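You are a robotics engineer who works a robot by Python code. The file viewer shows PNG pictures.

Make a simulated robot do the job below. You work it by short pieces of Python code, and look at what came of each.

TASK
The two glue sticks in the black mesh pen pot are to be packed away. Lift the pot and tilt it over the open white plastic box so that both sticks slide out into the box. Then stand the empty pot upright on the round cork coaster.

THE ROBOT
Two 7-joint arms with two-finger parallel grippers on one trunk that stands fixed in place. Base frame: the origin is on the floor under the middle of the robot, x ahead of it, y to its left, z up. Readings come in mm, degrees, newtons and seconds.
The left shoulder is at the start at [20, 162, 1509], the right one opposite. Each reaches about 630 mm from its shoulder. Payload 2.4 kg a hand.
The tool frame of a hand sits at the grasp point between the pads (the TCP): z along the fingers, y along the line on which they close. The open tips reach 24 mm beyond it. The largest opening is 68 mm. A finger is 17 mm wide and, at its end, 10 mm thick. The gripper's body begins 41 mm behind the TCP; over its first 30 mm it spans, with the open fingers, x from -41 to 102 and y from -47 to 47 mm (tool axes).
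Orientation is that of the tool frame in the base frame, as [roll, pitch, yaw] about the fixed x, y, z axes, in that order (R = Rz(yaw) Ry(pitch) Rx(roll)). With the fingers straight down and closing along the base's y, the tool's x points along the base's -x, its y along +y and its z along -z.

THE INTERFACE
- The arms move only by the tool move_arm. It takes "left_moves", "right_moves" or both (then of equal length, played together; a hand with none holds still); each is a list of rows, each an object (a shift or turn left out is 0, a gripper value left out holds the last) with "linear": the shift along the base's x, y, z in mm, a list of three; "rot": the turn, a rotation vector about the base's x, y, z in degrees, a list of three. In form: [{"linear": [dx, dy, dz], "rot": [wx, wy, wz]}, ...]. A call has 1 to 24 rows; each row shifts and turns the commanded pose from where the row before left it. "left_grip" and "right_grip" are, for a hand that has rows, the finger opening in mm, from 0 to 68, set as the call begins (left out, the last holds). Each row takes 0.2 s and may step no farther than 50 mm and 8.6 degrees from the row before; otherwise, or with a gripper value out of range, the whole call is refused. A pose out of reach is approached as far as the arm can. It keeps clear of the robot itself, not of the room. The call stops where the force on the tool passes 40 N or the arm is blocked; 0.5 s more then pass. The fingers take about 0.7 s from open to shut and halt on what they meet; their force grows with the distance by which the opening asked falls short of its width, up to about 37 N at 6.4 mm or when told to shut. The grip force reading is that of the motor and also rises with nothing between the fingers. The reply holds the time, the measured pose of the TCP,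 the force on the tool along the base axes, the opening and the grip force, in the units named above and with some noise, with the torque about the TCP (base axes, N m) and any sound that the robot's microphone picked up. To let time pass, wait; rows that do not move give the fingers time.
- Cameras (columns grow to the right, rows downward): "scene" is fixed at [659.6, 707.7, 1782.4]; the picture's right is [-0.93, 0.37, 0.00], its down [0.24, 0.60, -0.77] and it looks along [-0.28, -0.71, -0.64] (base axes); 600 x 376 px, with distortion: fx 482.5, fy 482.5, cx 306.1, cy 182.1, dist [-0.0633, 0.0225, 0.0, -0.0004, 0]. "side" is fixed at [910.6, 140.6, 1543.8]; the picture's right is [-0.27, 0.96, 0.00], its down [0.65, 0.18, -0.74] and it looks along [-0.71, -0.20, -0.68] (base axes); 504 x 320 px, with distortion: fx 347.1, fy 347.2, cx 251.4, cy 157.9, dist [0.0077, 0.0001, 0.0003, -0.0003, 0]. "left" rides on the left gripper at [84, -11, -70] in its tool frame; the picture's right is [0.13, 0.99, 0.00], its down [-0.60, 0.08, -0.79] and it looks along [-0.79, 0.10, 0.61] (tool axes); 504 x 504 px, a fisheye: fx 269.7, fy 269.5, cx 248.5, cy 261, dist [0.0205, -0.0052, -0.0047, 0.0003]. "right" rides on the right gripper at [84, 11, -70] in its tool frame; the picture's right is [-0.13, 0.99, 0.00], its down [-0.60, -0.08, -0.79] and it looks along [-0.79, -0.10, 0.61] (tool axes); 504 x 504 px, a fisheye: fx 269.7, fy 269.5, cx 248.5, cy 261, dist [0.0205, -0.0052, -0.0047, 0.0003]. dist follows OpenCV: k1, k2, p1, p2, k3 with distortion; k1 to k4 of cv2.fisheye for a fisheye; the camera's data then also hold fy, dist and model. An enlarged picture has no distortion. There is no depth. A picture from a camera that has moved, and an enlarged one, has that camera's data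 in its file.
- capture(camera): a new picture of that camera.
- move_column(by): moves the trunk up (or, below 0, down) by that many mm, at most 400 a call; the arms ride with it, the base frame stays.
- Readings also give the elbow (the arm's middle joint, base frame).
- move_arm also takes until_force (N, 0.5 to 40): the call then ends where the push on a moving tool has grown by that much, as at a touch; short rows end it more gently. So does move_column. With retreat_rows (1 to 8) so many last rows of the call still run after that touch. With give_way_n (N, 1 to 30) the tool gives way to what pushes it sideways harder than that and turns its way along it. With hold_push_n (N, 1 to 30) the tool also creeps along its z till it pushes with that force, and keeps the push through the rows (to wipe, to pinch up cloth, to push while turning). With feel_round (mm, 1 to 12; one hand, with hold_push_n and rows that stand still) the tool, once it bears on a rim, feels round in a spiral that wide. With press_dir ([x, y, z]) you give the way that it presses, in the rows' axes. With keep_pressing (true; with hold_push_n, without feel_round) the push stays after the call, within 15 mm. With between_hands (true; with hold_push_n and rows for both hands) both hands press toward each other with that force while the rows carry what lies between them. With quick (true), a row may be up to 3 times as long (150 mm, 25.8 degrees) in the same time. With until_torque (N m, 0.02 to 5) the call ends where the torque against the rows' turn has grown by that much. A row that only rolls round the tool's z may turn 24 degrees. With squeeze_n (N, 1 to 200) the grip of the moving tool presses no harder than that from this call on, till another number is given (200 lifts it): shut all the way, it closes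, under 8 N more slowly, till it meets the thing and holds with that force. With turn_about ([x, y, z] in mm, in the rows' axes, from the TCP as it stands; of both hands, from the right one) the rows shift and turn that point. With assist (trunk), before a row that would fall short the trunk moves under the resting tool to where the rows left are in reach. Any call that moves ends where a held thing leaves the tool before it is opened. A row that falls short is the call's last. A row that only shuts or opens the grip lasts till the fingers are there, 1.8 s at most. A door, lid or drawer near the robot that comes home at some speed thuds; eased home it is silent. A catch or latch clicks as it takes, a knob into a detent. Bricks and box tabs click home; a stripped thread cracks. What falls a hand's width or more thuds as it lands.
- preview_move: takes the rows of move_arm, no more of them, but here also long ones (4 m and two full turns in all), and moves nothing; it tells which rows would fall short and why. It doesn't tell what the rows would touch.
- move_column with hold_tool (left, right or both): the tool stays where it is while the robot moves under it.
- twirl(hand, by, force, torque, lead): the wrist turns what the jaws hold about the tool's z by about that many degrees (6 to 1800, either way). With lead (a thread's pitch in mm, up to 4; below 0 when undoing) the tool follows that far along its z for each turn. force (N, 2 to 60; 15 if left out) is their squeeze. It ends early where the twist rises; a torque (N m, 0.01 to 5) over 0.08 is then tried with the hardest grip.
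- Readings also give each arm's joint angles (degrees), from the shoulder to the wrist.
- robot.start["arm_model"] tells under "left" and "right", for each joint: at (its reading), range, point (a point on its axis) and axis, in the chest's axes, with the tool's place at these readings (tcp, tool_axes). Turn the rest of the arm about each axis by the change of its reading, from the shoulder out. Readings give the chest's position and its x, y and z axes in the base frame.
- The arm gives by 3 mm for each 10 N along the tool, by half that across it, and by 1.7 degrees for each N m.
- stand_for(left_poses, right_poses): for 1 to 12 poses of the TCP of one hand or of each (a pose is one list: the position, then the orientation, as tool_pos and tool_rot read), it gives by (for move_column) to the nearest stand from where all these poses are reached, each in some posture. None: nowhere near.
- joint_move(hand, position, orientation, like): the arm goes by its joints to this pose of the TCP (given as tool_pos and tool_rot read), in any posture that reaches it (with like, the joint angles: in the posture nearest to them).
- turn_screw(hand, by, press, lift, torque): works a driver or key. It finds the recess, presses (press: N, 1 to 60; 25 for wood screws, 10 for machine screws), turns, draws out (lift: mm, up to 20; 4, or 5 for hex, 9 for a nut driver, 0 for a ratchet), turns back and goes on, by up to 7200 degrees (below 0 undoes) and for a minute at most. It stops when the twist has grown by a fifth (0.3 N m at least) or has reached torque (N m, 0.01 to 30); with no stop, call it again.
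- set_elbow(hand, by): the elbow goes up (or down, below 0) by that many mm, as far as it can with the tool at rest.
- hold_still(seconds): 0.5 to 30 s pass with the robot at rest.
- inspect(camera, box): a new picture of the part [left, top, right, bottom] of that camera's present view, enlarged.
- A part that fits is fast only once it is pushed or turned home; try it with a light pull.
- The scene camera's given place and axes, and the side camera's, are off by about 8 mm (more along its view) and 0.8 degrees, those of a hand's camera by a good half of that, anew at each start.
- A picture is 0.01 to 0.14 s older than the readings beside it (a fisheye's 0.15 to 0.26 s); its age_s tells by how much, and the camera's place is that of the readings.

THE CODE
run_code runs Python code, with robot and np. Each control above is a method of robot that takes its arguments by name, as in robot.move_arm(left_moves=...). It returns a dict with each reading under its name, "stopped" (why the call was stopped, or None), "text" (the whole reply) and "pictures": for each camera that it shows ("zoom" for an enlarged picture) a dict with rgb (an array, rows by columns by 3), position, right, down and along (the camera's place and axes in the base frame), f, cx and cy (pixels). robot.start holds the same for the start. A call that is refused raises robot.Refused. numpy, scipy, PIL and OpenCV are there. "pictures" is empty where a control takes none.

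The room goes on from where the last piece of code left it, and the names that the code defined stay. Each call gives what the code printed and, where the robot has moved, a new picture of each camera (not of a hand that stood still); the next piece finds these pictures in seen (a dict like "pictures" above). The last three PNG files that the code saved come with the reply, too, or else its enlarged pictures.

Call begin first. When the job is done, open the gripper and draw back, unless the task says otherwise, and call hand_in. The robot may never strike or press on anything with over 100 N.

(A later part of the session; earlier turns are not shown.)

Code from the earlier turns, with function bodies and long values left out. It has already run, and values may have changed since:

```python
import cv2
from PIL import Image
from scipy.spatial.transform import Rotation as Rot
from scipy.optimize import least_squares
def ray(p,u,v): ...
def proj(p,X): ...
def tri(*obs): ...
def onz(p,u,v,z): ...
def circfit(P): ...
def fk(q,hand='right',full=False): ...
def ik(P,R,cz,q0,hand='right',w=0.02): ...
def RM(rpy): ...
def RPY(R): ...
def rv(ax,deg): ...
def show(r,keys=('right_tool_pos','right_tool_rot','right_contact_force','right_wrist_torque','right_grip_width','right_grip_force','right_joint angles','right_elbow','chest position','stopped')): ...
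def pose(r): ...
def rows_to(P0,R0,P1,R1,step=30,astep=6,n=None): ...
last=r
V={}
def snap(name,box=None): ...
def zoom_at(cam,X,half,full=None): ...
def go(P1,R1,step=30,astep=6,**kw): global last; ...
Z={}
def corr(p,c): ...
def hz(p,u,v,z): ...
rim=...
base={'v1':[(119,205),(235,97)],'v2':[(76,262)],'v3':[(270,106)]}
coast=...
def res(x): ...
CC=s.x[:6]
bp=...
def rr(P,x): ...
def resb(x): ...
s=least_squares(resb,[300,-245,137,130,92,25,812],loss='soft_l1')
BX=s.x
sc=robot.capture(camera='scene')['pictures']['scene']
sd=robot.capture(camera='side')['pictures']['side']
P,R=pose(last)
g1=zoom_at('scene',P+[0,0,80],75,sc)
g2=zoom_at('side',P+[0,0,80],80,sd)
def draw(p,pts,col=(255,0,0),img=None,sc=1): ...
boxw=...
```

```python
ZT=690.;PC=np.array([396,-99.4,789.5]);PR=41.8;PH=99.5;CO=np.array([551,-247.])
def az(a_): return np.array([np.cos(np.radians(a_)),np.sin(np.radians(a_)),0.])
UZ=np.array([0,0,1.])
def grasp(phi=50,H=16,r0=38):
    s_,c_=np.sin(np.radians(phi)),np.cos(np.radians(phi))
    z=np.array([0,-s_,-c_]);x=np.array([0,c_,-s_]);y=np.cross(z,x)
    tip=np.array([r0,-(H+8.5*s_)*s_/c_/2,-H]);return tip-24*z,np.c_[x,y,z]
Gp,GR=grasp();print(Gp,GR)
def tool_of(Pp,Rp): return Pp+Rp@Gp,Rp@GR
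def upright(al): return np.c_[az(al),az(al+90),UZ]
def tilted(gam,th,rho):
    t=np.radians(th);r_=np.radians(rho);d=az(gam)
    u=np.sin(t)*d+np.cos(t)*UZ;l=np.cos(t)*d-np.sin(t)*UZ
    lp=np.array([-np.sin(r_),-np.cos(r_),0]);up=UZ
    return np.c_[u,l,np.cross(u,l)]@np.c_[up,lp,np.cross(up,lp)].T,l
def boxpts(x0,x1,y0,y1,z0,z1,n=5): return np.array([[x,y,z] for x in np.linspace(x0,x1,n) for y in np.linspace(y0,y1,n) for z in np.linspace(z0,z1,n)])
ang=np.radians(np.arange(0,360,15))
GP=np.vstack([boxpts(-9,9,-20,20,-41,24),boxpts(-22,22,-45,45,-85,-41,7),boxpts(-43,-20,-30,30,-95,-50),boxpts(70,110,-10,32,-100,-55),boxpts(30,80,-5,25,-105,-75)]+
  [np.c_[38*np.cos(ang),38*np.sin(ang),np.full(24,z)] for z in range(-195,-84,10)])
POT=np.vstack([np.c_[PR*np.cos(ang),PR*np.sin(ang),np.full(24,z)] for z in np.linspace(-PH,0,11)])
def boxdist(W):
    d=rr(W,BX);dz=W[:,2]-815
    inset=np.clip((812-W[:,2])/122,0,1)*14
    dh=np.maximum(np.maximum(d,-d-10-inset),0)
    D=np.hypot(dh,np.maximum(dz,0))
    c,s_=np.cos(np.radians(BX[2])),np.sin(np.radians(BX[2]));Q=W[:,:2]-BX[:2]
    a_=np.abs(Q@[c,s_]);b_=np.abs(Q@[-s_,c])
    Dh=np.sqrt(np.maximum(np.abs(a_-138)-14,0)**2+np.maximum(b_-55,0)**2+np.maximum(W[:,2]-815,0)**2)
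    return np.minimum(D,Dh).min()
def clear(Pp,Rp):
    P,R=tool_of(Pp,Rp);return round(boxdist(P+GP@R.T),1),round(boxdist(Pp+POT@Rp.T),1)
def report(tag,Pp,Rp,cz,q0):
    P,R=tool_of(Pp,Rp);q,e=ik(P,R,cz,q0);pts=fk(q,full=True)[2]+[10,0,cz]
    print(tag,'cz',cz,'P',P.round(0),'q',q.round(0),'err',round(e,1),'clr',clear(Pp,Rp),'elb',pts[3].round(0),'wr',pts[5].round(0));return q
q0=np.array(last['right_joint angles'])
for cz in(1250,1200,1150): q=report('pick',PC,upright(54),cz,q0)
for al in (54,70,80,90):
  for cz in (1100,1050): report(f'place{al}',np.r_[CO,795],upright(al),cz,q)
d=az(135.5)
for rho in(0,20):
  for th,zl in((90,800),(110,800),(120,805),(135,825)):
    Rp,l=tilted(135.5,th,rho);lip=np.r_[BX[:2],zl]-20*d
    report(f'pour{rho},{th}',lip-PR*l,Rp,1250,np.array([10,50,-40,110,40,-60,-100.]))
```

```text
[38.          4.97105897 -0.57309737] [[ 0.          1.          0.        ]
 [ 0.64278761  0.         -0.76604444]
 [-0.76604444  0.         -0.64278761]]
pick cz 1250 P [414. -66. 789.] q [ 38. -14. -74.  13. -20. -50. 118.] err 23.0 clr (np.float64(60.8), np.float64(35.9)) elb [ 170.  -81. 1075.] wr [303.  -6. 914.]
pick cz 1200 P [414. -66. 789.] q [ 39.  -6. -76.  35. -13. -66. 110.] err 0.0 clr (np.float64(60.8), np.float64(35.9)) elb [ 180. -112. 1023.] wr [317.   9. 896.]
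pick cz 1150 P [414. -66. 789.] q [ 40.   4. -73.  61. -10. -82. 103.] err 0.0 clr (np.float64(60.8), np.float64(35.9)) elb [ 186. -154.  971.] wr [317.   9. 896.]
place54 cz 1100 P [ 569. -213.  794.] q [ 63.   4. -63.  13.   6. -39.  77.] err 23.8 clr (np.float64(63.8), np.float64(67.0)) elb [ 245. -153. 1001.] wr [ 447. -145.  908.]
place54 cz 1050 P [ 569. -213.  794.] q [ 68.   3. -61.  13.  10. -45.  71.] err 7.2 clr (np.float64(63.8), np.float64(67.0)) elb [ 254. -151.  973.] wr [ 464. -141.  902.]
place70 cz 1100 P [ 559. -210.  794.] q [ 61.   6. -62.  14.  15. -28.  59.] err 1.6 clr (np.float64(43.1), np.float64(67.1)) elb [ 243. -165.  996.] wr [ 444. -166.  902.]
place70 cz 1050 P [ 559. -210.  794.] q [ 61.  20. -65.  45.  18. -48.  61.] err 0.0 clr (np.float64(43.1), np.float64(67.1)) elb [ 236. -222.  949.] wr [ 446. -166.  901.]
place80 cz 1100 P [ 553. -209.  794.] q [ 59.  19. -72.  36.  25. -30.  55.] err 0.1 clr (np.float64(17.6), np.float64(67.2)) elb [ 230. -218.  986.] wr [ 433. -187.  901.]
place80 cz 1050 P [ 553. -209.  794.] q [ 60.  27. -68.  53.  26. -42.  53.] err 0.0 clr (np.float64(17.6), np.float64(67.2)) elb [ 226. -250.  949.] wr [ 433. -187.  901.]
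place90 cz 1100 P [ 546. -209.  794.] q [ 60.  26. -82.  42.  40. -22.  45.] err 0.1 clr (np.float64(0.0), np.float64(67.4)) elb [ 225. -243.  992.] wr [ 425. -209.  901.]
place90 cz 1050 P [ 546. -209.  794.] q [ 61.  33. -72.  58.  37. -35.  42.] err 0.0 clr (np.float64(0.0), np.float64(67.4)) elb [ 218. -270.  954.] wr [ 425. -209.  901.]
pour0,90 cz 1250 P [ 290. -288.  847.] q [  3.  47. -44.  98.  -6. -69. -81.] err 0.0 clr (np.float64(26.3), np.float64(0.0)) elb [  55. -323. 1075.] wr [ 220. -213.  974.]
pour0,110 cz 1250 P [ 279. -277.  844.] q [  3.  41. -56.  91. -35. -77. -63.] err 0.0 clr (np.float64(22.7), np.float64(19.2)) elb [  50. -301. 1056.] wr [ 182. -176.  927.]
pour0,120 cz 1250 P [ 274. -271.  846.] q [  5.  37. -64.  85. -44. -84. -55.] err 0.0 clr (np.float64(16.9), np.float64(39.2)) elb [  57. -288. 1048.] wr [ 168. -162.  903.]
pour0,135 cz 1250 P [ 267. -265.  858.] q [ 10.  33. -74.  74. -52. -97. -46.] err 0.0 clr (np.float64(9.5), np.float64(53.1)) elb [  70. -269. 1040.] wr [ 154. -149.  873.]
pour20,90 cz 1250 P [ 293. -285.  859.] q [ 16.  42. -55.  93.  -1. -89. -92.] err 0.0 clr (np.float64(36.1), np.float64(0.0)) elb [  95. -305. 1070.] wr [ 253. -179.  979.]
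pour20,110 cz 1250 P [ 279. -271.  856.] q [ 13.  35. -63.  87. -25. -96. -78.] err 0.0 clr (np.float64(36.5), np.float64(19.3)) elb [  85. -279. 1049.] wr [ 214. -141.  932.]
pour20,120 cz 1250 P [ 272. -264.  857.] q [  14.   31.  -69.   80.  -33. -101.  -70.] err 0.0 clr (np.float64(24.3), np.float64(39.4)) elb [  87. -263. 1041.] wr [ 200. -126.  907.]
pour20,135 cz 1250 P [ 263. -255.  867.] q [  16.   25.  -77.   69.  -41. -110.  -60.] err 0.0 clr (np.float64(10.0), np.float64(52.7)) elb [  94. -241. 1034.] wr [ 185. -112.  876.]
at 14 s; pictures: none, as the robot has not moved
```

```python
last=robot.move_column(by=-135,hold_tool='right');show(last);print(last['left_tool_pos'])
Pg,Rg=tool_of(PC,upright(54))
P,R=pose(last)
rows=rows_to(P,R,Pg+[0,0,110],Rg)+[{'linear':[0,0,-25]}]*2
print(robot.preview_move(right_moves=rows+[{'linear':[0,0,-30]}]*2)['text'])
```

```text
{'right_tool_pos': [399.2, -129.1, 923.7], 'right_tool_rot': [-179.7, 0.2, 99.9], 'right_contact_force': [-0.3, 0.8, 0.1], 'right_wrist_torque': [-0.01, -0.02, 0.02], 'right_grip_width': 68.3, 'right_grip_force': 0.1, 'right_joint angles': [46.7, 19.4, -32.4, 87.6, 38.6, -114.5, 112.7], 'right_elbow': [207.6, -229.2, 1017.6], 'chest position': [22.5, 0.7, 1172.9], 'stopped': None}
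[291.1, 248.4, 824.0]
every row is in reach
at 16 s; pictures: scene, left, side
```

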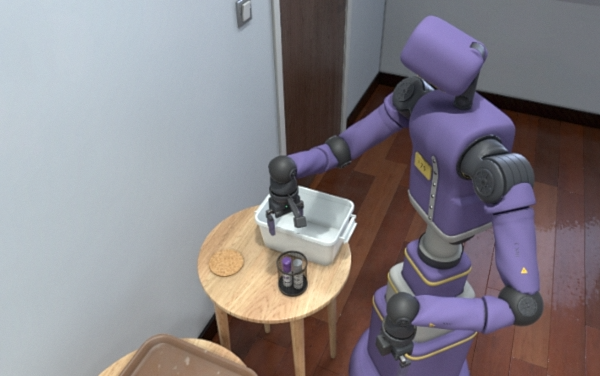

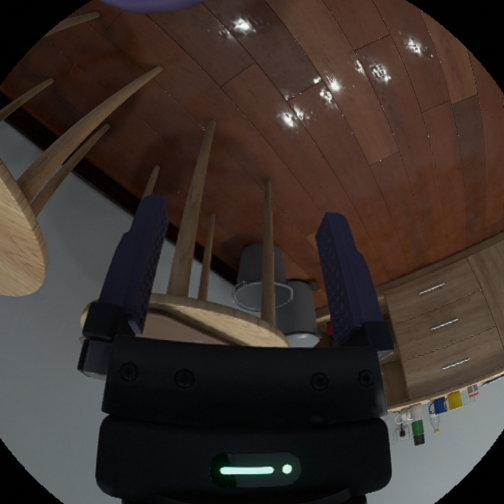

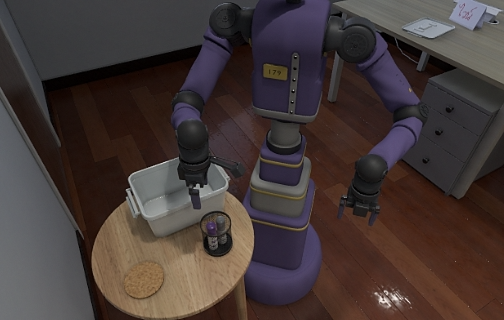

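```python
go(Pg+[0,0,110],Rg,right_grip=18)
go(Pg+[0,0,50],Rg,step=15)
last=robot.hold_still(seconds=0.6);show(last)
def potpts(Pp,Rp):
    an=np.radians(np.arange(0,360,6))
    return np.vstack([Pp+np.c_[PR*np.cos(an),PR*np.sin(an),np.full(60,z)]@Rp.T for z in (0,-PH)])
f=robot.capture(camera='right')['pictures']['right']
z=zoom_at('right',PC,110,f)
Image.fromarray(draw(corr(z,CC),potpts(PC,np.eye(3)),sc=2)).save('a.png')
Image.fromarray(np.vstack([cv2.resize(zoom_at('scene',PC+[0,0,20],60)['rgb'],(720,452)),cv2.resize(zoom_at('side',PC+[0,0,20],60)['rgb'],(720,452))])).save('b.png')
```

```text
{'right_tool_pos': [414.8, -65.5, 896.6], 'right_tool_rot': [179.9, 50.0, 143.9], 'right_contact_force': [0.3, -0.1, 0.2], 'right_wrist_torque': [0.01, 0.01, -0.04], 'right_grip_width': 18.4, 'right_grip_force': 0.1, 'right_joint angles': [54.9, 14.6, -80.5, 90.7, 4.1, -103.7, 103.8], 'right_elbow': [224.3, -197.7, 1028.5], 'chest position': [21.3, 1.6, 1174.1], 'stopped': None}
{'right_tool_pos': [413.9, -66.6, 838.5], 'right_tool_rot': [-179.9, 50.1, 144.0], 'right_contact_force': [0.8, 0.8, -0.1], 'right_wrist_torque': [0.01, 0.02, 0.0], 'right_grip_width': 18.4, 'right_grip_force': 0.0, 'right_joint angles': [50.7, 11.6, -84.7, 78.3, 0.9, -93.6, 108.9], 'right_elbow': [214.6, -183.9, 1011.9], 'chest position': [21.3, 1.7, 1173.8], 'stopped': None}
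{'right_tool_pos': [413.9, -66.8, 838.7], 'right_tool_rot': [179.9, 50.0, 143.9], 'right_contact_force': [-0.5, 0.0, -0.2], 'right_wrist_torque': [0.0, -0.02, -0.01], 'right_grip_width': 18.4, 'right_grip_force': 0.1, 'right_joint angles': [50.7, 11.6, -84.7, 78.4, 1.0, -93.6, 108.9], 'right_elbow': [214.6, -183.9, 1011.9], 'chest position': [21.3, 1.6, 1173.8], 'stopped': None}
at 21 s; pictures: scene, right, side, a.png, b.png
```

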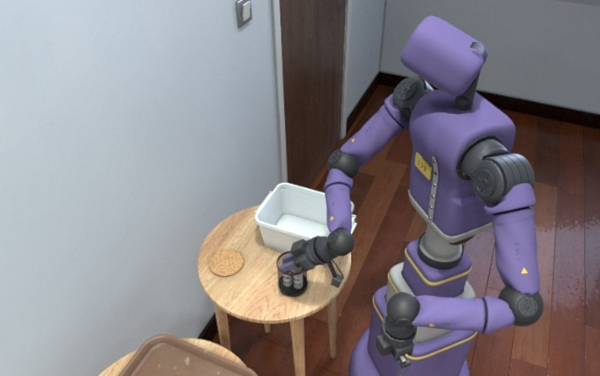

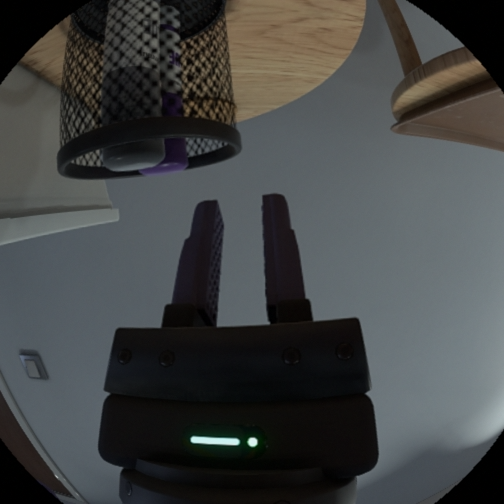

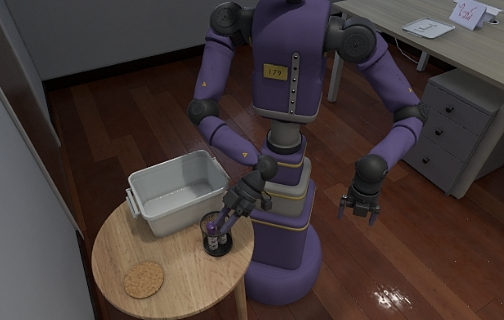

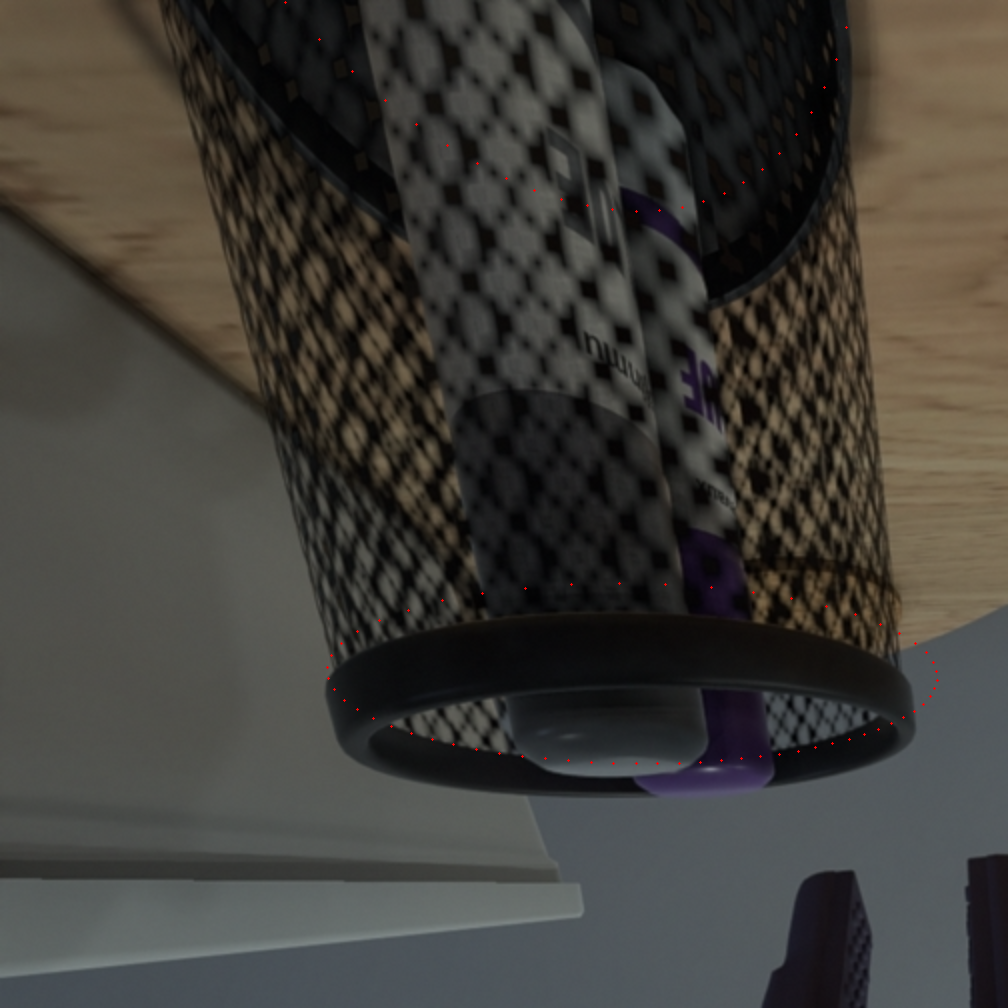

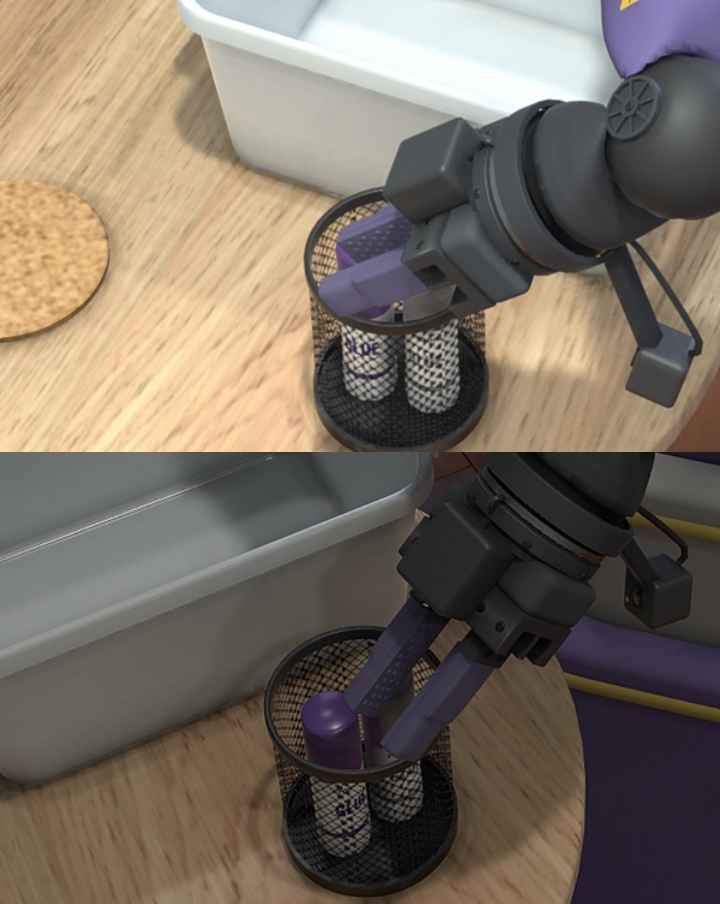

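```python
Z['v4']=z;P4,R4=pose(last)
tips=np.array([[8.5,-9.2,24],[8.5,9.2,24],[-8.5,-9.2,24]])
print('raw',proj(z,P4+tips@R4.T)*2,'corr',proj(corr(z,CC),P4+tips@R4.T)*2, z['f'])
an=np.radians(np.arange(0,360,0.5));circ=np.c_[np.cos(an),np.sin(an),0*an]
def raycirc(p,u,v,C,Rc):
    o,d=ray(p,u,v);Q=C+Rc*circ-o;return np.linalg.norm(np.cross(Q,d),axis=1).min()
rim['v4']=[(163.5,353),(315,398.5),(457.5,364),(300,306.5)]
tipobs=[(853/2,871/2),(968/2,857/2)]
def res2(x):
    c=x[:6];out=list(c[:3]/2.5*0.5)+list(c[3:]/0.45*0.5)
    for k,pts in rim.items():
        for u,v in pts: out.append(raycirc(corr(Z[k],c),u,v,x[6:9],x[9])-x[10])
    out.append(3*(x[10]-2.3))
    for t,(u,v) in zip(tips,tipobs):
        o,d=ray(corr(z,c),u,v);out+=list(0.6*np.cross(P4+R4@t-o,d))
    for k,pts in base.items():
        for u,v in pts: out.append(0.4*(np.linalg.norm(hz(corr(Z[k],c),u,v,x[11])[:2]-x[6:8])-x[9]-1.5))
    for k,pts in coast.items():
        for u,v in pts: out.append(0.3*(np.linalg.norm(hz(corr(V[k],c),u,v,x[11]+3)[:2]-x[12:14])-x[14]))
    return np.array(out)
s=least_squares(res2,np.r_[CC,396,-100,791,39.3,2.3,692,550,-247,51],diff_step=None);np.set_printoptions(suppress=True);print(s.x.round(2),s.fun.round(1))
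print('corr',proj(corr(z,s.x[:6]),P4+tips@R4.T)*2)
```

```text
raw [[879.00113564 862.89816285]
 [983.07052175 851.90907229]
 [895.59606562 931.65449933]] corr [[874.96294392 864.82085713]
 [980.13403842 853.59677043]
 [891.5660191  935.04880536]] 334.0
[   1.8    -0.93    1.71    0.08   -0.02    0.44  396.64  -99.9   792.47
   38.75    2.36  698.97  549.41 -245.95   51.64] [ 0.4 -0.2  0.3  0.1 -0.   0.5 -0.3  2.   0.  -0.6  0.2 -1.  -0.3 -1.1
 -0.9  0.7 -0.3  0.5  1.5 -0.1  0.3  0.2 -0.2 -0.1 -1.5 -0.1 -0.1 -0.4
  0.6  0.6  0.3  0.3  1.7 -0.4  2.9 -0.7 -0.1 -1.1 -0.7 -0.4 -0.2 -0.9]
corr [[866.91932066 867.36812272]
 [972.23551318 855.45617562]
 [885.39332152 936.54889758]]
at 21 s; pictures: none, as the robot has not moved
```

```python
CC=s.x[:6];PC=np.array([396.8,-99.6,794.7]);PR=41.1;PH=99;CO=np.array([549.5,-246.])
Gp,GR=grasp(50,16,36.7)
Pg,Rg=tool_of(PC,upright(54));print(Pg)
go(Pg+[0,0,32],Rg,step=10)
go(Pg,Rg,step=5,until_force=3)
last=robot.hold_still(seconds=0.6);show(last)
def look(X,hr=120,hs=45):
    f=robot.capture(camera='right')['pictures']['right']
    z=zoom_at('right',X,hr,f)
    Image.fromarray(cv2.resize(z['rgb'],None,fx=1.6,fy=1.6)).save('a.png')
    s1=zoom_at('scene',X,hs);s2=zoom_at('side',X,hs)
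    Image.fromarray(np.vstack([cv2.resize(s1['rgb'],(720,452)),cv2.resize(s2['rgb'],(720,452))])).save('b.png')
    return f,z,s1,s2
_=look(PC)
```

```text
[414.35004757 -66.98716115 794.12690263]
{'right_tool_pos': [415.2, -66.0, 825.6], 'right_tool_rot': [179.9, 49.9, 143.8], 'right_contact_force': [-1.0, -0.2, 0.1], 'right_wrist_torque': [-0.01, 0.0, 0.0], 'right_grip_width': 18.4, 'right_grip_force': 0.0, 'right_joint angles': [49.6, 10.3, -85.1, 74.4, -0.1, -90.8, 109.8], 'right_elbow': [209.3, -177.2, 1006.1], 'chest position': [21.3, 1.7, 1173.8], 'stopped': None}
{'right_tool_pos': [414.8, -67.5, 794.2], 'right_tool_rot': [179.8, 49.8, 144.0], 'right_contact_force': [-0.4, -0.5, -0.8], 'right_wrist_torque': [0.03, 0.01, 0.01], 'right_grip_width': 18.4, 'right_grip_force': 0.0, 'right_joint angles': [46.9, 6.9, -86.0, 64.5, -2.5, -84.1, 112.2], 'right_elbow': [202.1, -165.9, 996.1], 'chest position': [21.2, 1.7, 1173.8], 'stopped': None}
{'right_tool_pos': [414.8, -67.6, 794.4], 'right_tool_rot': [179.8, 49.8, 144.0], 'right_contact_force': [0.5, 0.2, 0.4], 'right_wrist_torque': [0.05, -0.01, -0.02], 'right_grip_width': 18.4, 'right_grip_force': 0.1, 'right_joint angles': [46.9, 7.0, -85.9, 64.6, -2.4, -84.2, 112.1], 'right_elbow': [202.1, -165.9, 996.1], 'chest position': [21.2, 1.7, 1173.8], 'stopped': None}
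at 25 s; pictures: scene, right, side, a.png, b.png
```

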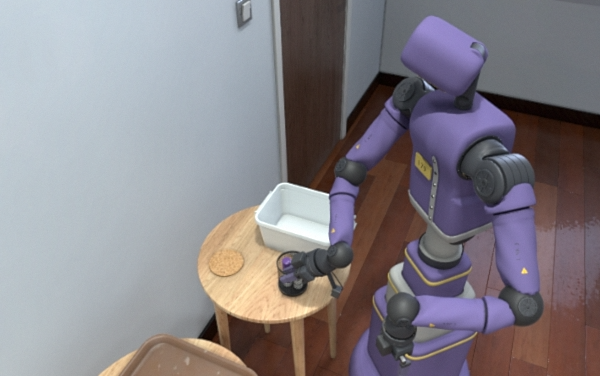

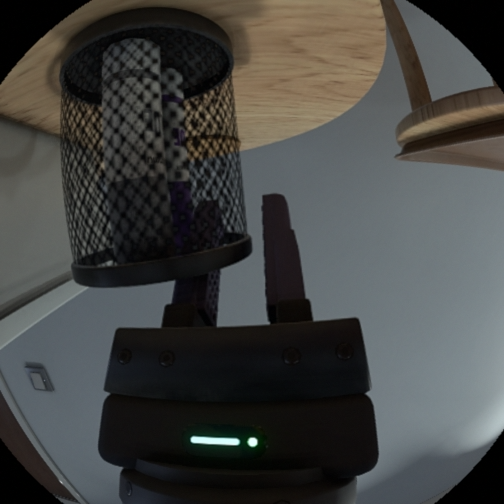

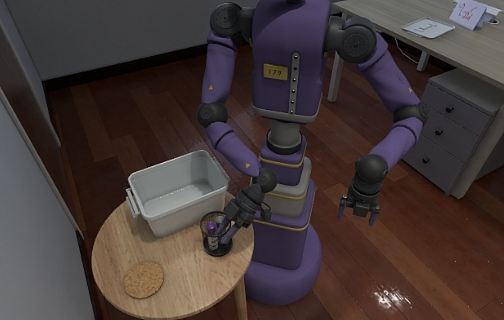

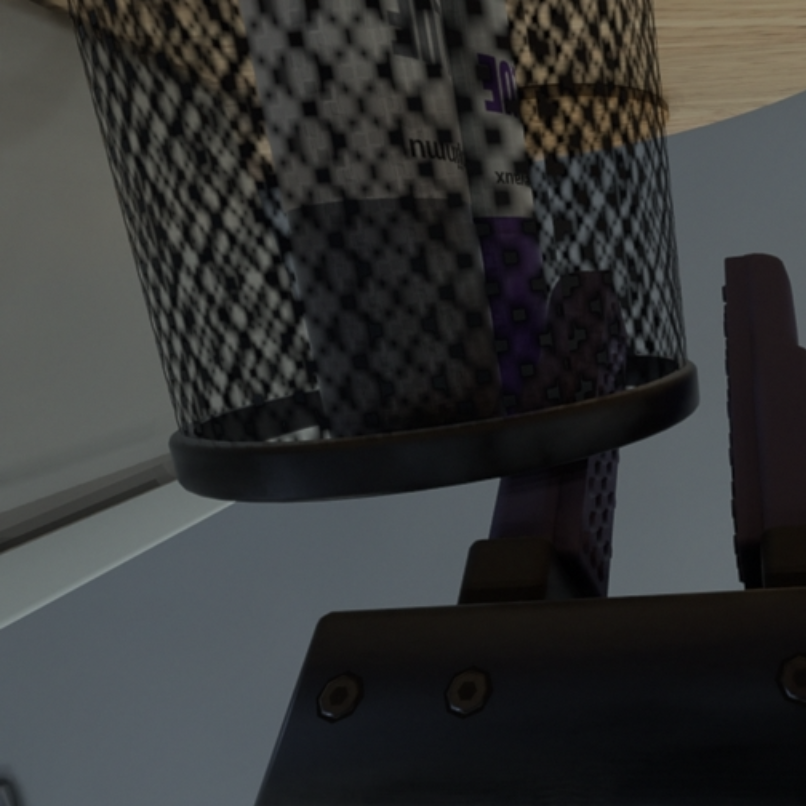

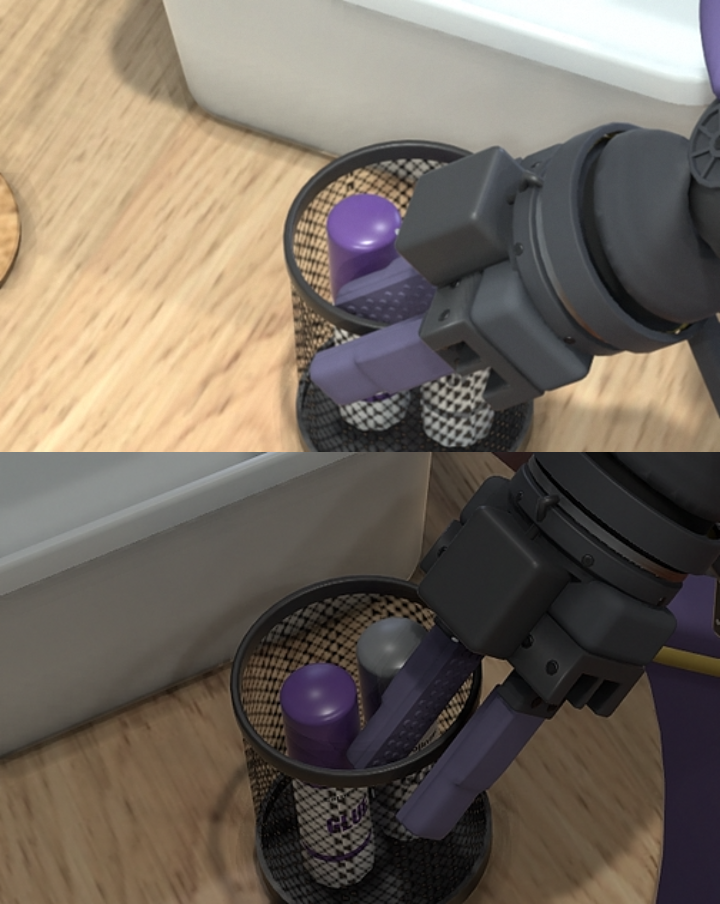

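```python
last=robot.move_arm(right_moves=[{'linear':[0,0,0]}]*7,right_grip=0,squeeze_n=30);show(last);print(last['text'])
_=look(PC)
```

```text
{'right_tool_pos': [414.7, -67.8, 794.6], 'right_tool_rot': [-179.6, 49.9, 144.2], 'right_contact_force': [-0.3, 0.6, 0.1], 'right_wrist_torque': [0.03, 0.08, 0.02], 'right_grip_width': 8.2, 'right_grip_force': 28.1, 'right_joint angles': [46.9, 6.9, -85.9, 64.5, -2.4, -84.3, 111.8], 'right_elbow': [202.1, -165.9, 996.1], 'chest position': [21.3, 1.6, 1173.8], 'stopped': None}
time: 26.6
left_tool_pos: [290.9, 248.6, 823.6]
left_tool_rot: [180.0, -0.1, 180.0]
left_contact_force: [0.2, -0.2, -0.1]
left_mean force: [0.08, -0.03, 0.07]
left_wrist_torque: [-0.01, -0.01, 0.0]
left_grip_width: 68.0
left_grip_force: 0.1
left_joint angles: [11.6, 48.5, -24.7, 105.6, 46.8, -89.6, 28.0]
left_elbow: [81.5, 331.7, 1009.8]
right_tool_pos: [414.7, -67.8, 794.6]
right_tool_rot: [-179.6, 49.9, 144.2]
right_contact_force: [-0.3, 0.6, 0.1]
right_mean force: [0.04, -0.22, 0.41]
right_wrist_torque: [0.03, 0.08, 0.02]
right_grip_width: 8.2
right_grip_force: 28.1
right_joint angles: [46.9, 6.9, -85.9, 64.5, -2.4, -84.3, 111.8]
right_elbow: [202.1, -165.9, 996.1]
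right joints allow a turn about the tool's z of: [90.0, -310.0]
trunk travel left (down, up): [-387.0, 463.0]
chest position: [21.3, 1.6, 1173.8]
chest axes: [[0.9973, -0.0001, -0.0732], [0.0, 1.0, -0.0014], [0.0732, 0.0013, 0.9973]]
at 27 s; pictures: scene, right, side, a.png, b.png
```

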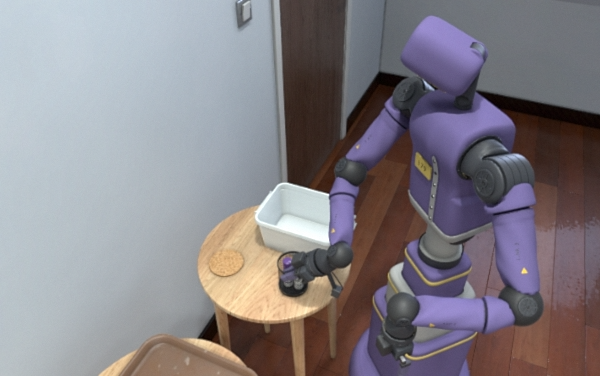

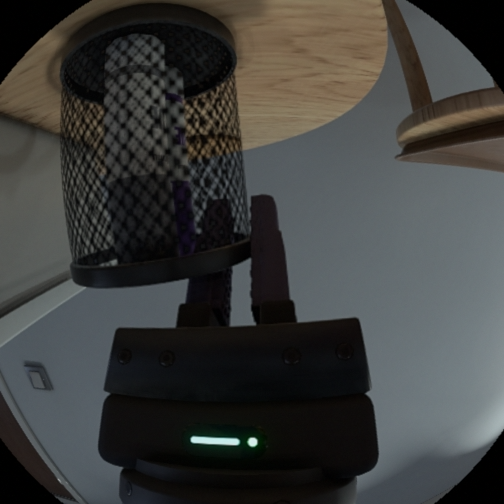

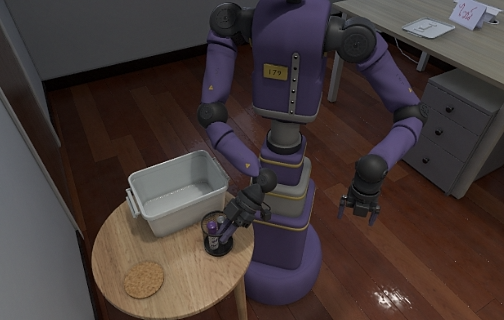

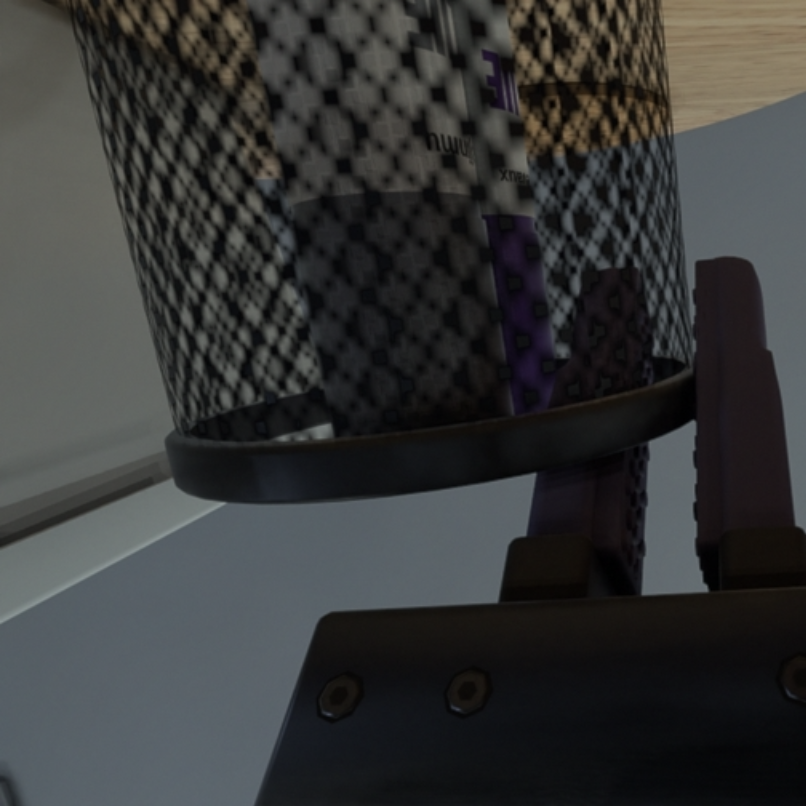

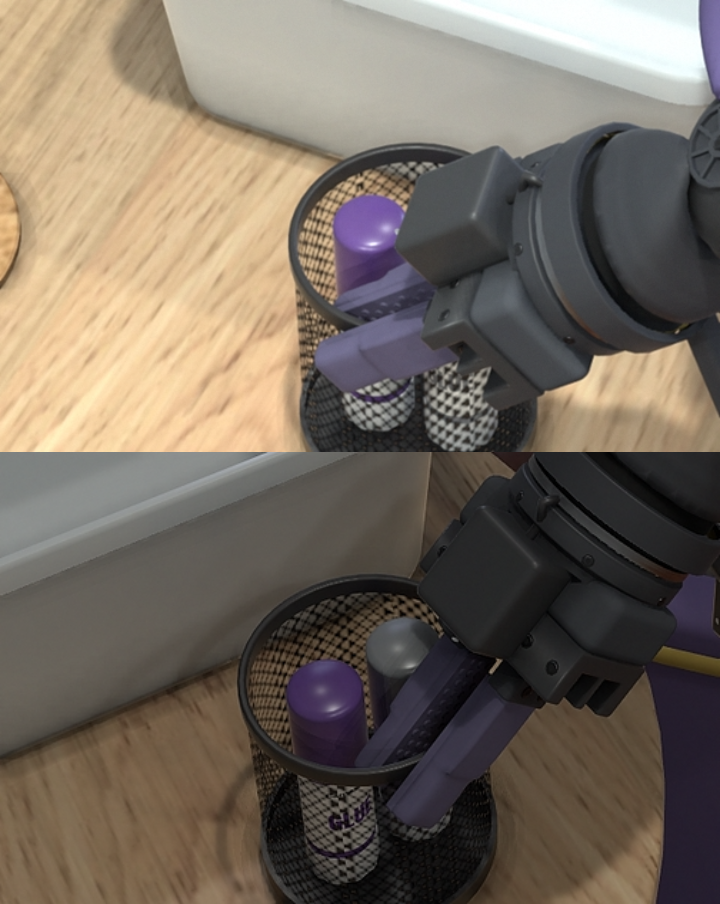

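```python
Pgr,Rgr=pose(last);f_gr=_[0]
go(Pgr+[0,0,25],Rgr,step=5)
last=robot.hold_still(seconds=1.5);show(last);print(last.get('right_mean force'))
o=look(PC+[0,0,25])
Image.fromarray(np.hstack([f_gr['rgb'],o[0]['rgb'],(f_gr['rgb']//2+o[0]['rgb']//2)])).save('a.png')
```

```text
{'right_tool_pos': [413.5, -67.3, 819.5], 'right_tool_rot': [-179.6, 50.0, 144.3], 'right_contact_force': [0.1, 0.5, 1.0], 'right_wrist_torque': [-0.01, 0.02, -0.03], 'right_grip_width': 4.4, 'right_grip_force': 0.1, 'right_joint angles': [49.4, 9.9, -86.2, 72.9, 0.1, -89.8, 110.6], 'right_elbow': [209.7, -179.9, 1005.6], 'chest position': [21.2, 1.6, 1174.1], 'stopped': None}
{'right_tool_pos': [414.0, -67.2, 819.7], 'right_tool_rot': [-179.6, 50.0, 144.3], 'right_contact_force': [-0.9, 0.0, -0.4], 'right_wrist_torque': [0.0, 0.01, 0.0], 'right_grip_width': 0.7, 'right_grip_force': 0.0, 'right_joint angles': [49.5, 9.9, -86.1, 72.8, 0.2, -89.8, 110.6], 'right_elbow': [209.3, -175.2, 1008.7], 'chest position': [21.2, 1.7, 1174.1], 'stopped': None}
[0.17, 0.05, -0.06]
at 30 s; pictures: scene, right, side, b.png, a.png
```

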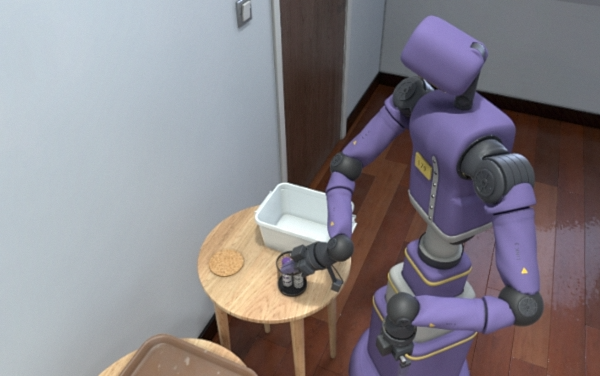

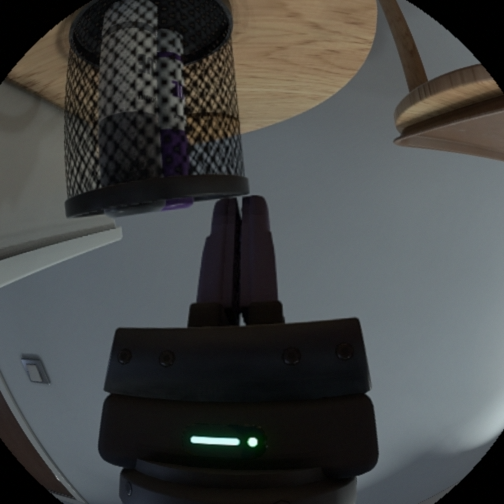

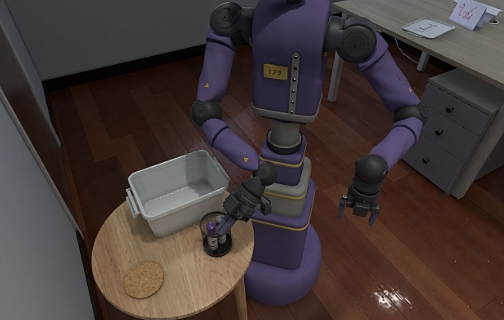

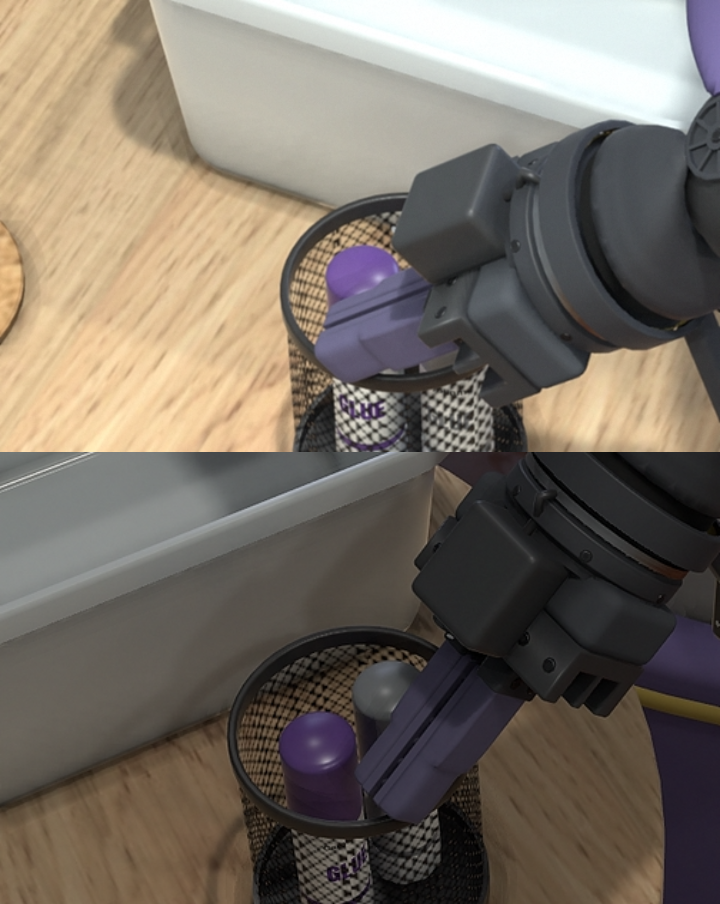

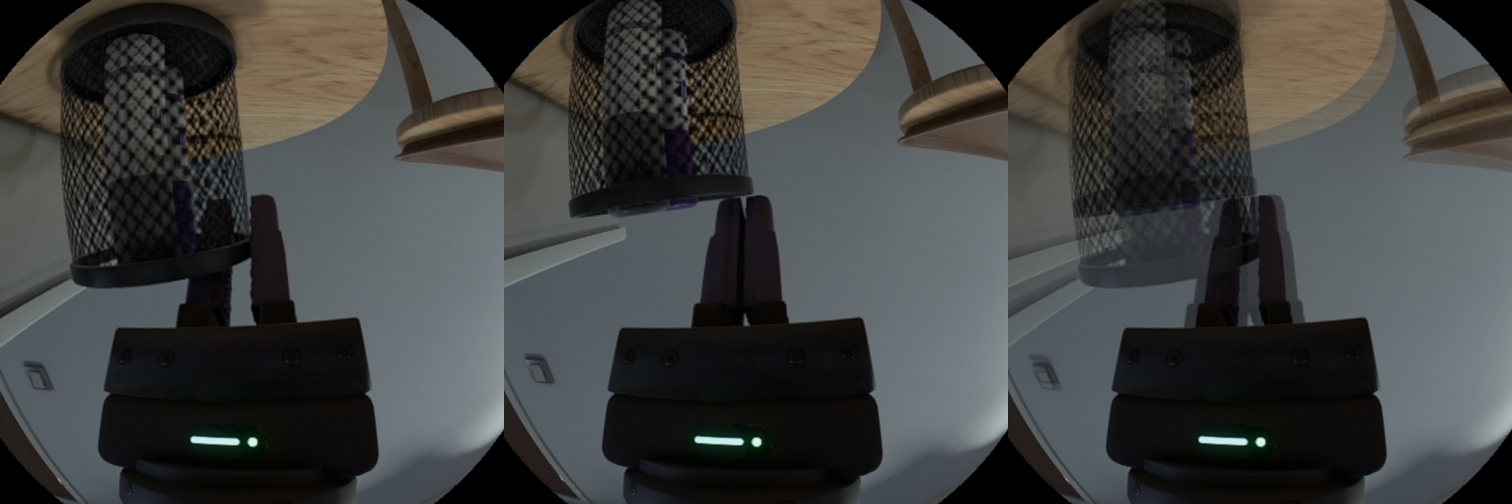

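```python
for phi in (0,10,20,25,30,35):
    Gp_,GR_=grasp(phi,24,38)
    out=[]
    for al in (60,80,100,120,140,171):
        Rp=upright(al);P=np.r_[CO,803]+Rp@Gp_;R=Rp@GR_
        r=robot.stand_for(right_poses=[list(P.round(1))+RPY(R)])
        out.append((al,r.get('by')))
    print(phi,out)
print(r['text'])
```

```text
0 [(60, None), (80, None), (100, None), (120, None), (140, None), (171, None)]
10 [(60, None), (80, None), (100, -300.0), (120, -300.0), (140, -300.0), (171, None)]
20 [(60, -300.0), (80, -300.0), (100, -300.0), (120, -300.0), (140, -300.0), (171, None)]
25 [(60, -300.0), (80, -300.0), (100, -300.0), (120, -300.0), (140, -300.0), (171, None)]
30 [(60, -300.0), (80, -300.0), (100, -300.0), (120, -300.0), (140, -300.0), (171, None)]
35 [(60, -300.0), (80, -300.0), (100, -300.0), (120, -300.0), (140, -300.0), (171, None)]
by: None
at 30 s; pictures: scene, side
```

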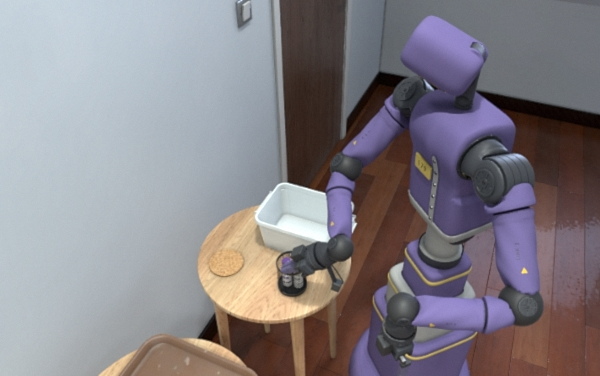

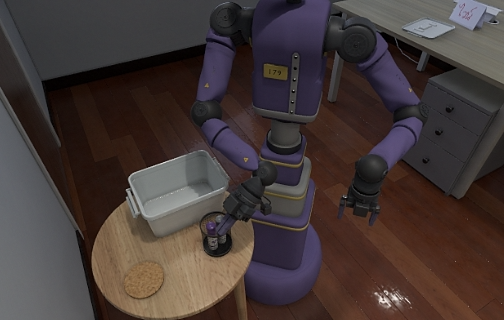

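```python
P,R=pose(last)
go(P+[0,0,35],R,step=15,right_grip=18,squeeze_n=200)
Gp,GR=grasp(25,31,37.5);print(Gp)
Pg,Rg=tool_of(PC,upright(54))
go(Pg+[0,0,75],Rg,step=15)
last=robot.hold_still(seconds=0.6)
f=robot.capture(camera='right')['pictures']['right'];z5=zoom_at('right',PC,90,f)
Image.fromarray(draw(corr(z5,CC),potpts(PC-[0,0,2.3],np.eye(3)),sc=2)).save('a.png')
s1=zoom_at('scene',PC-[0,0,30],45);s2=zoom_at('side',PC-[0,0,30],42)
Image.fromarray(np.vstack([cv2.resize(s1['rgb'],(720,452)),cv2.resize(s2['rgb'],(720,452))])).save('b.png')
```

```text
{'right_tool_pos': [413.5, -67.7, 856.0], 'right_tool_rot': [-179.6, 50.0, 144.4], 'right_contact_force': [-0.1, -0.8, 0.0], 'right_wrist_torque': [-0.01, 0.01, 0.03], 'right_grip_width': 18.1, 'right_grip_force': 0.3, 'right_joint angles': [51.8, 12.7, -83.6, 82.3, 1.9, -96.7, 107.1], 'right_elbow': [216.7, -187.8, 1014.4], 'chest position': [21.2, 1.6, 1174.1], 'stopped': None}
[37.5         2.07752152 -9.24861311]
{'right_tool_pos': [418.1, -67.6, 859.8], 'right_tool_rot': [179.7, 24.9, 143.9], 'right_contact_force': [-0.2, 0.2, 0.0], 'right_wrist_torque': [0.0, -0.01, -0.02], 'right_grip_width': 18.1, 'right_grip_force': 0.0, 'right_joint angles': [54.5, 16.6, -70.8, 82.0, 27.0, -91.6, 94.7], 'right_elbow': [225.9, -207.1, 1029.6], 'chest position': [21.5, 2.2, 1173.5], 'stopped': None}
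at 32 s; pictures: scene, right, side, a.png, b.png
```

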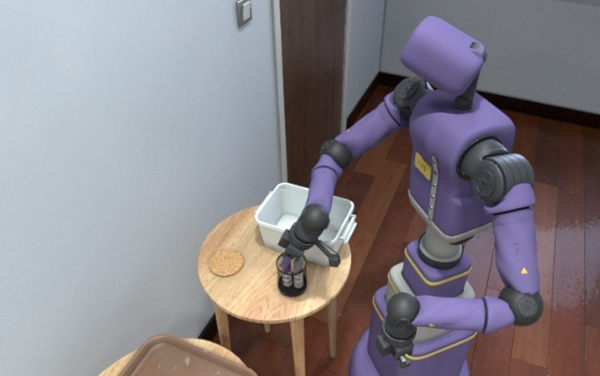

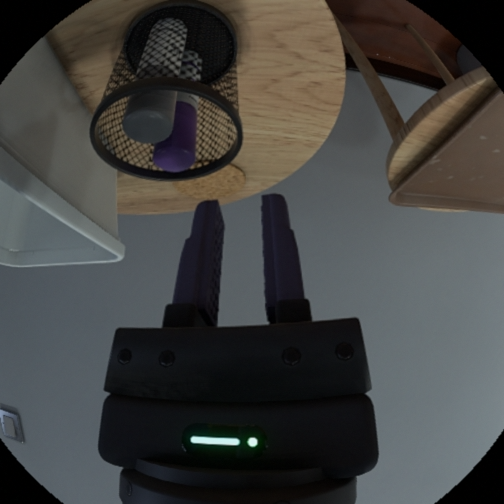

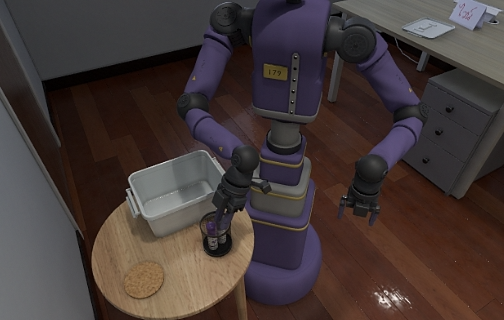

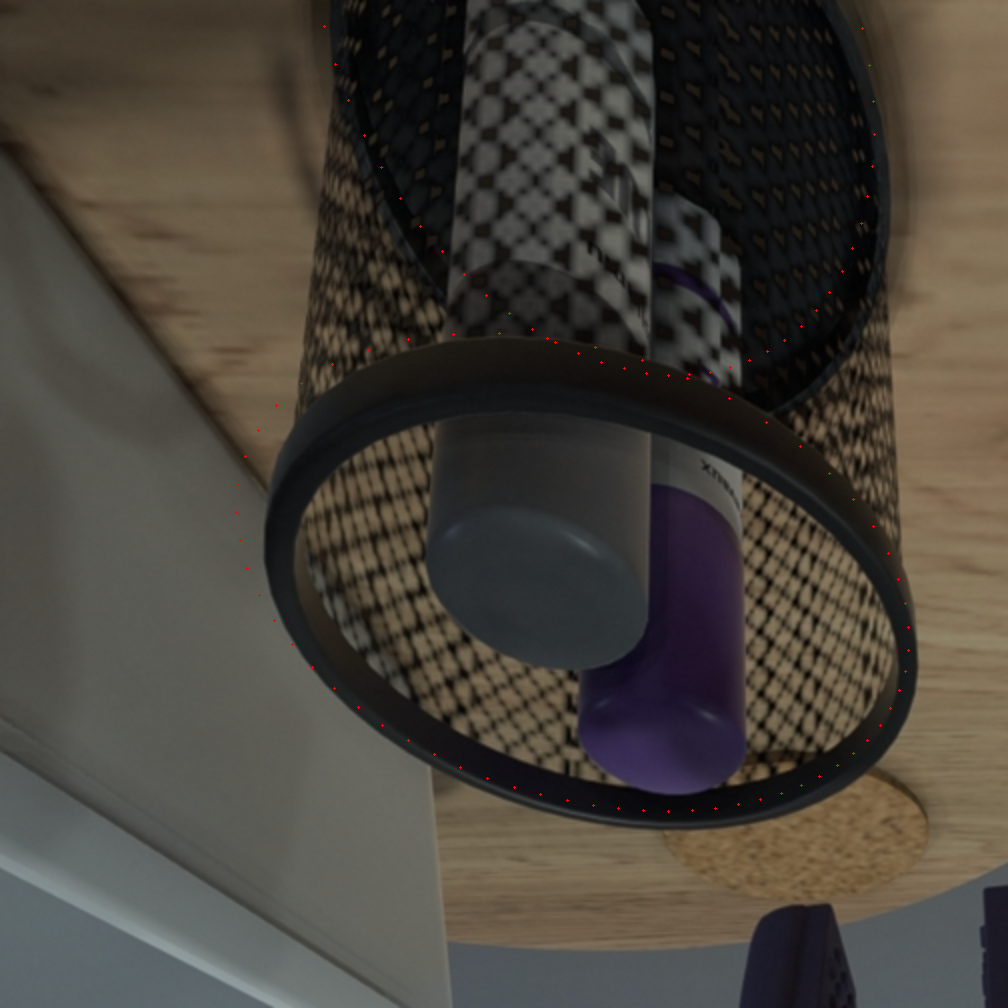

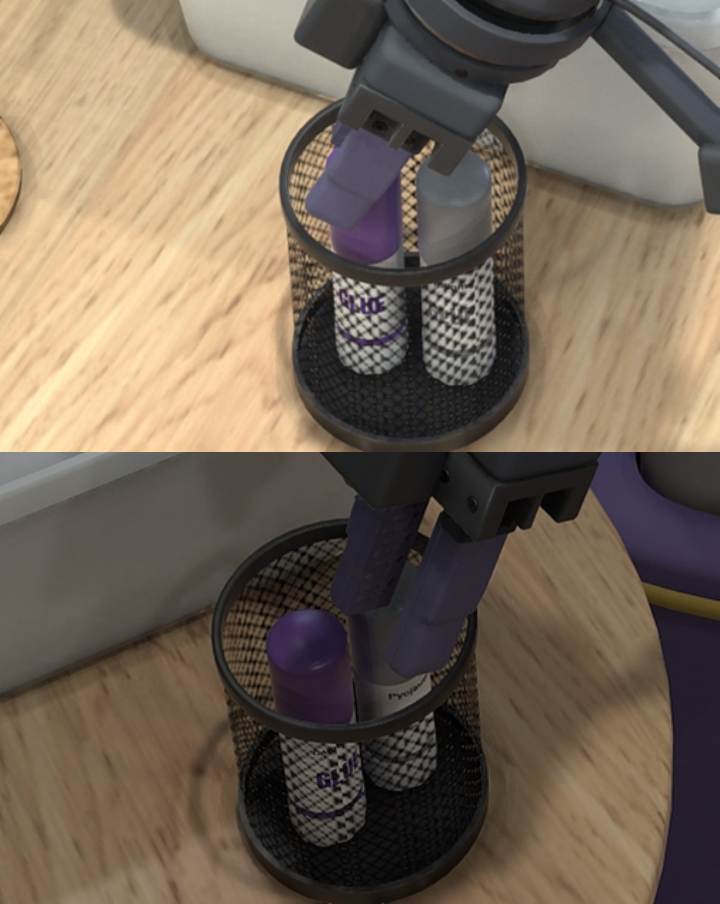

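```python
pts=[(265,540),(917,660),(520,338),(690,830),(850,480),(350,715)]
s=least_squares(lambda x:[raycirc(corr(z5,CC),u/2,v/2,x[:3],38.75)-2.36 for u,v in pts]+[0.5*(x[2]-792.5)],[397,-99,792.5]);print(s.x.round(1),s.fun.round(1))
PC=np.r_[s.x[:2],794.7]
for u,v in((538,588),(662,745)):
    Q=hz(corr(z5,CC),u/2,v/2,796);print(Q.round(1),((Q-PC)@upright(54)).round(1))
Pg,Rg=tool_of(PC,upright(54));print(Pg)
go(Pg+[0,0,45],Rg,step=10)
go(Pg,Rg,step=5,until_force=3)
last=robot.hold_still(seconds=0.6);show(last)
o0=look(PC)
```

```text
[398.5 -98.9 793.8] [-0.9 -0.6  0.6  0.7  0.7  0.9  0.6]
[383.6 -92.4 796. ] [-3.5 15.9  1.3]
[ 410.7 -109.6  796. ] [ -1.5 -16.1   1.3]
[418.89979268 -67.35749337 785.45138689]
{'right_tool_pos': [417.4, -68.4, 829.7], 'right_tool_rot': [179.8, 25.1, 143.9], 'right_contact_force': [0.1, -0.3, -0.5], 'right_wrist_torque': [-0.02, 0.04, 0.0], 'right_grip_width': 18.1, 'right_grip_force': 0.0, 'right_joint angles': [52.0, 14.7, -72.0, 76.0, 24.4, -86.1, 94.7], 'right_elbow': [219.3, -195.8, 1016.9], 'chest position': [21.3, 2.4, 1173.5], 'stopped': None}
{'right_tool_pos': [421.0, -66.0, 787.0], 'right_tool_rot': [-180.0, 25.2, 143.9], 'right_contact_force': [0.3, 0.4, 0.2], 'right_wrist_torque': [0.05, -0.03, 0.01], 'right_grip_width': 18.1, 'right_grip_force': 0.0, 'right_joint angles': [49.3, 10.0, -73.2, 62.8, 21.4, -76.4, 93.8], 'right_elbow': [214.6, -177.6, 1007.8], 'chest position': [21.3, 2.5, 1173.5], 'stopped': None}
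{'right_tool_pos': [420.9, -66.2, 787.1], 'right_tool_rot': [179.9, 25.1, 143.9], 'right_contact_force': [-0.7, 0.0, 0.0], 'right_wrist_torque': [0.02, -0.01, 0.01], 'right_grip_width': 18.1, 'right_grip_force': 0.0, 'right_joint angles': [49.3, 10.0, -73.1, 62.9, 21.5, -76.4, 93.8], 'right_elbow': [214.6, -177.6, 1007.8], 'chest position': [21.3, 2.5, 1173.5], 'stopped': None}
at 36 s; pictures: scene, right, side, a.png, b.png
```

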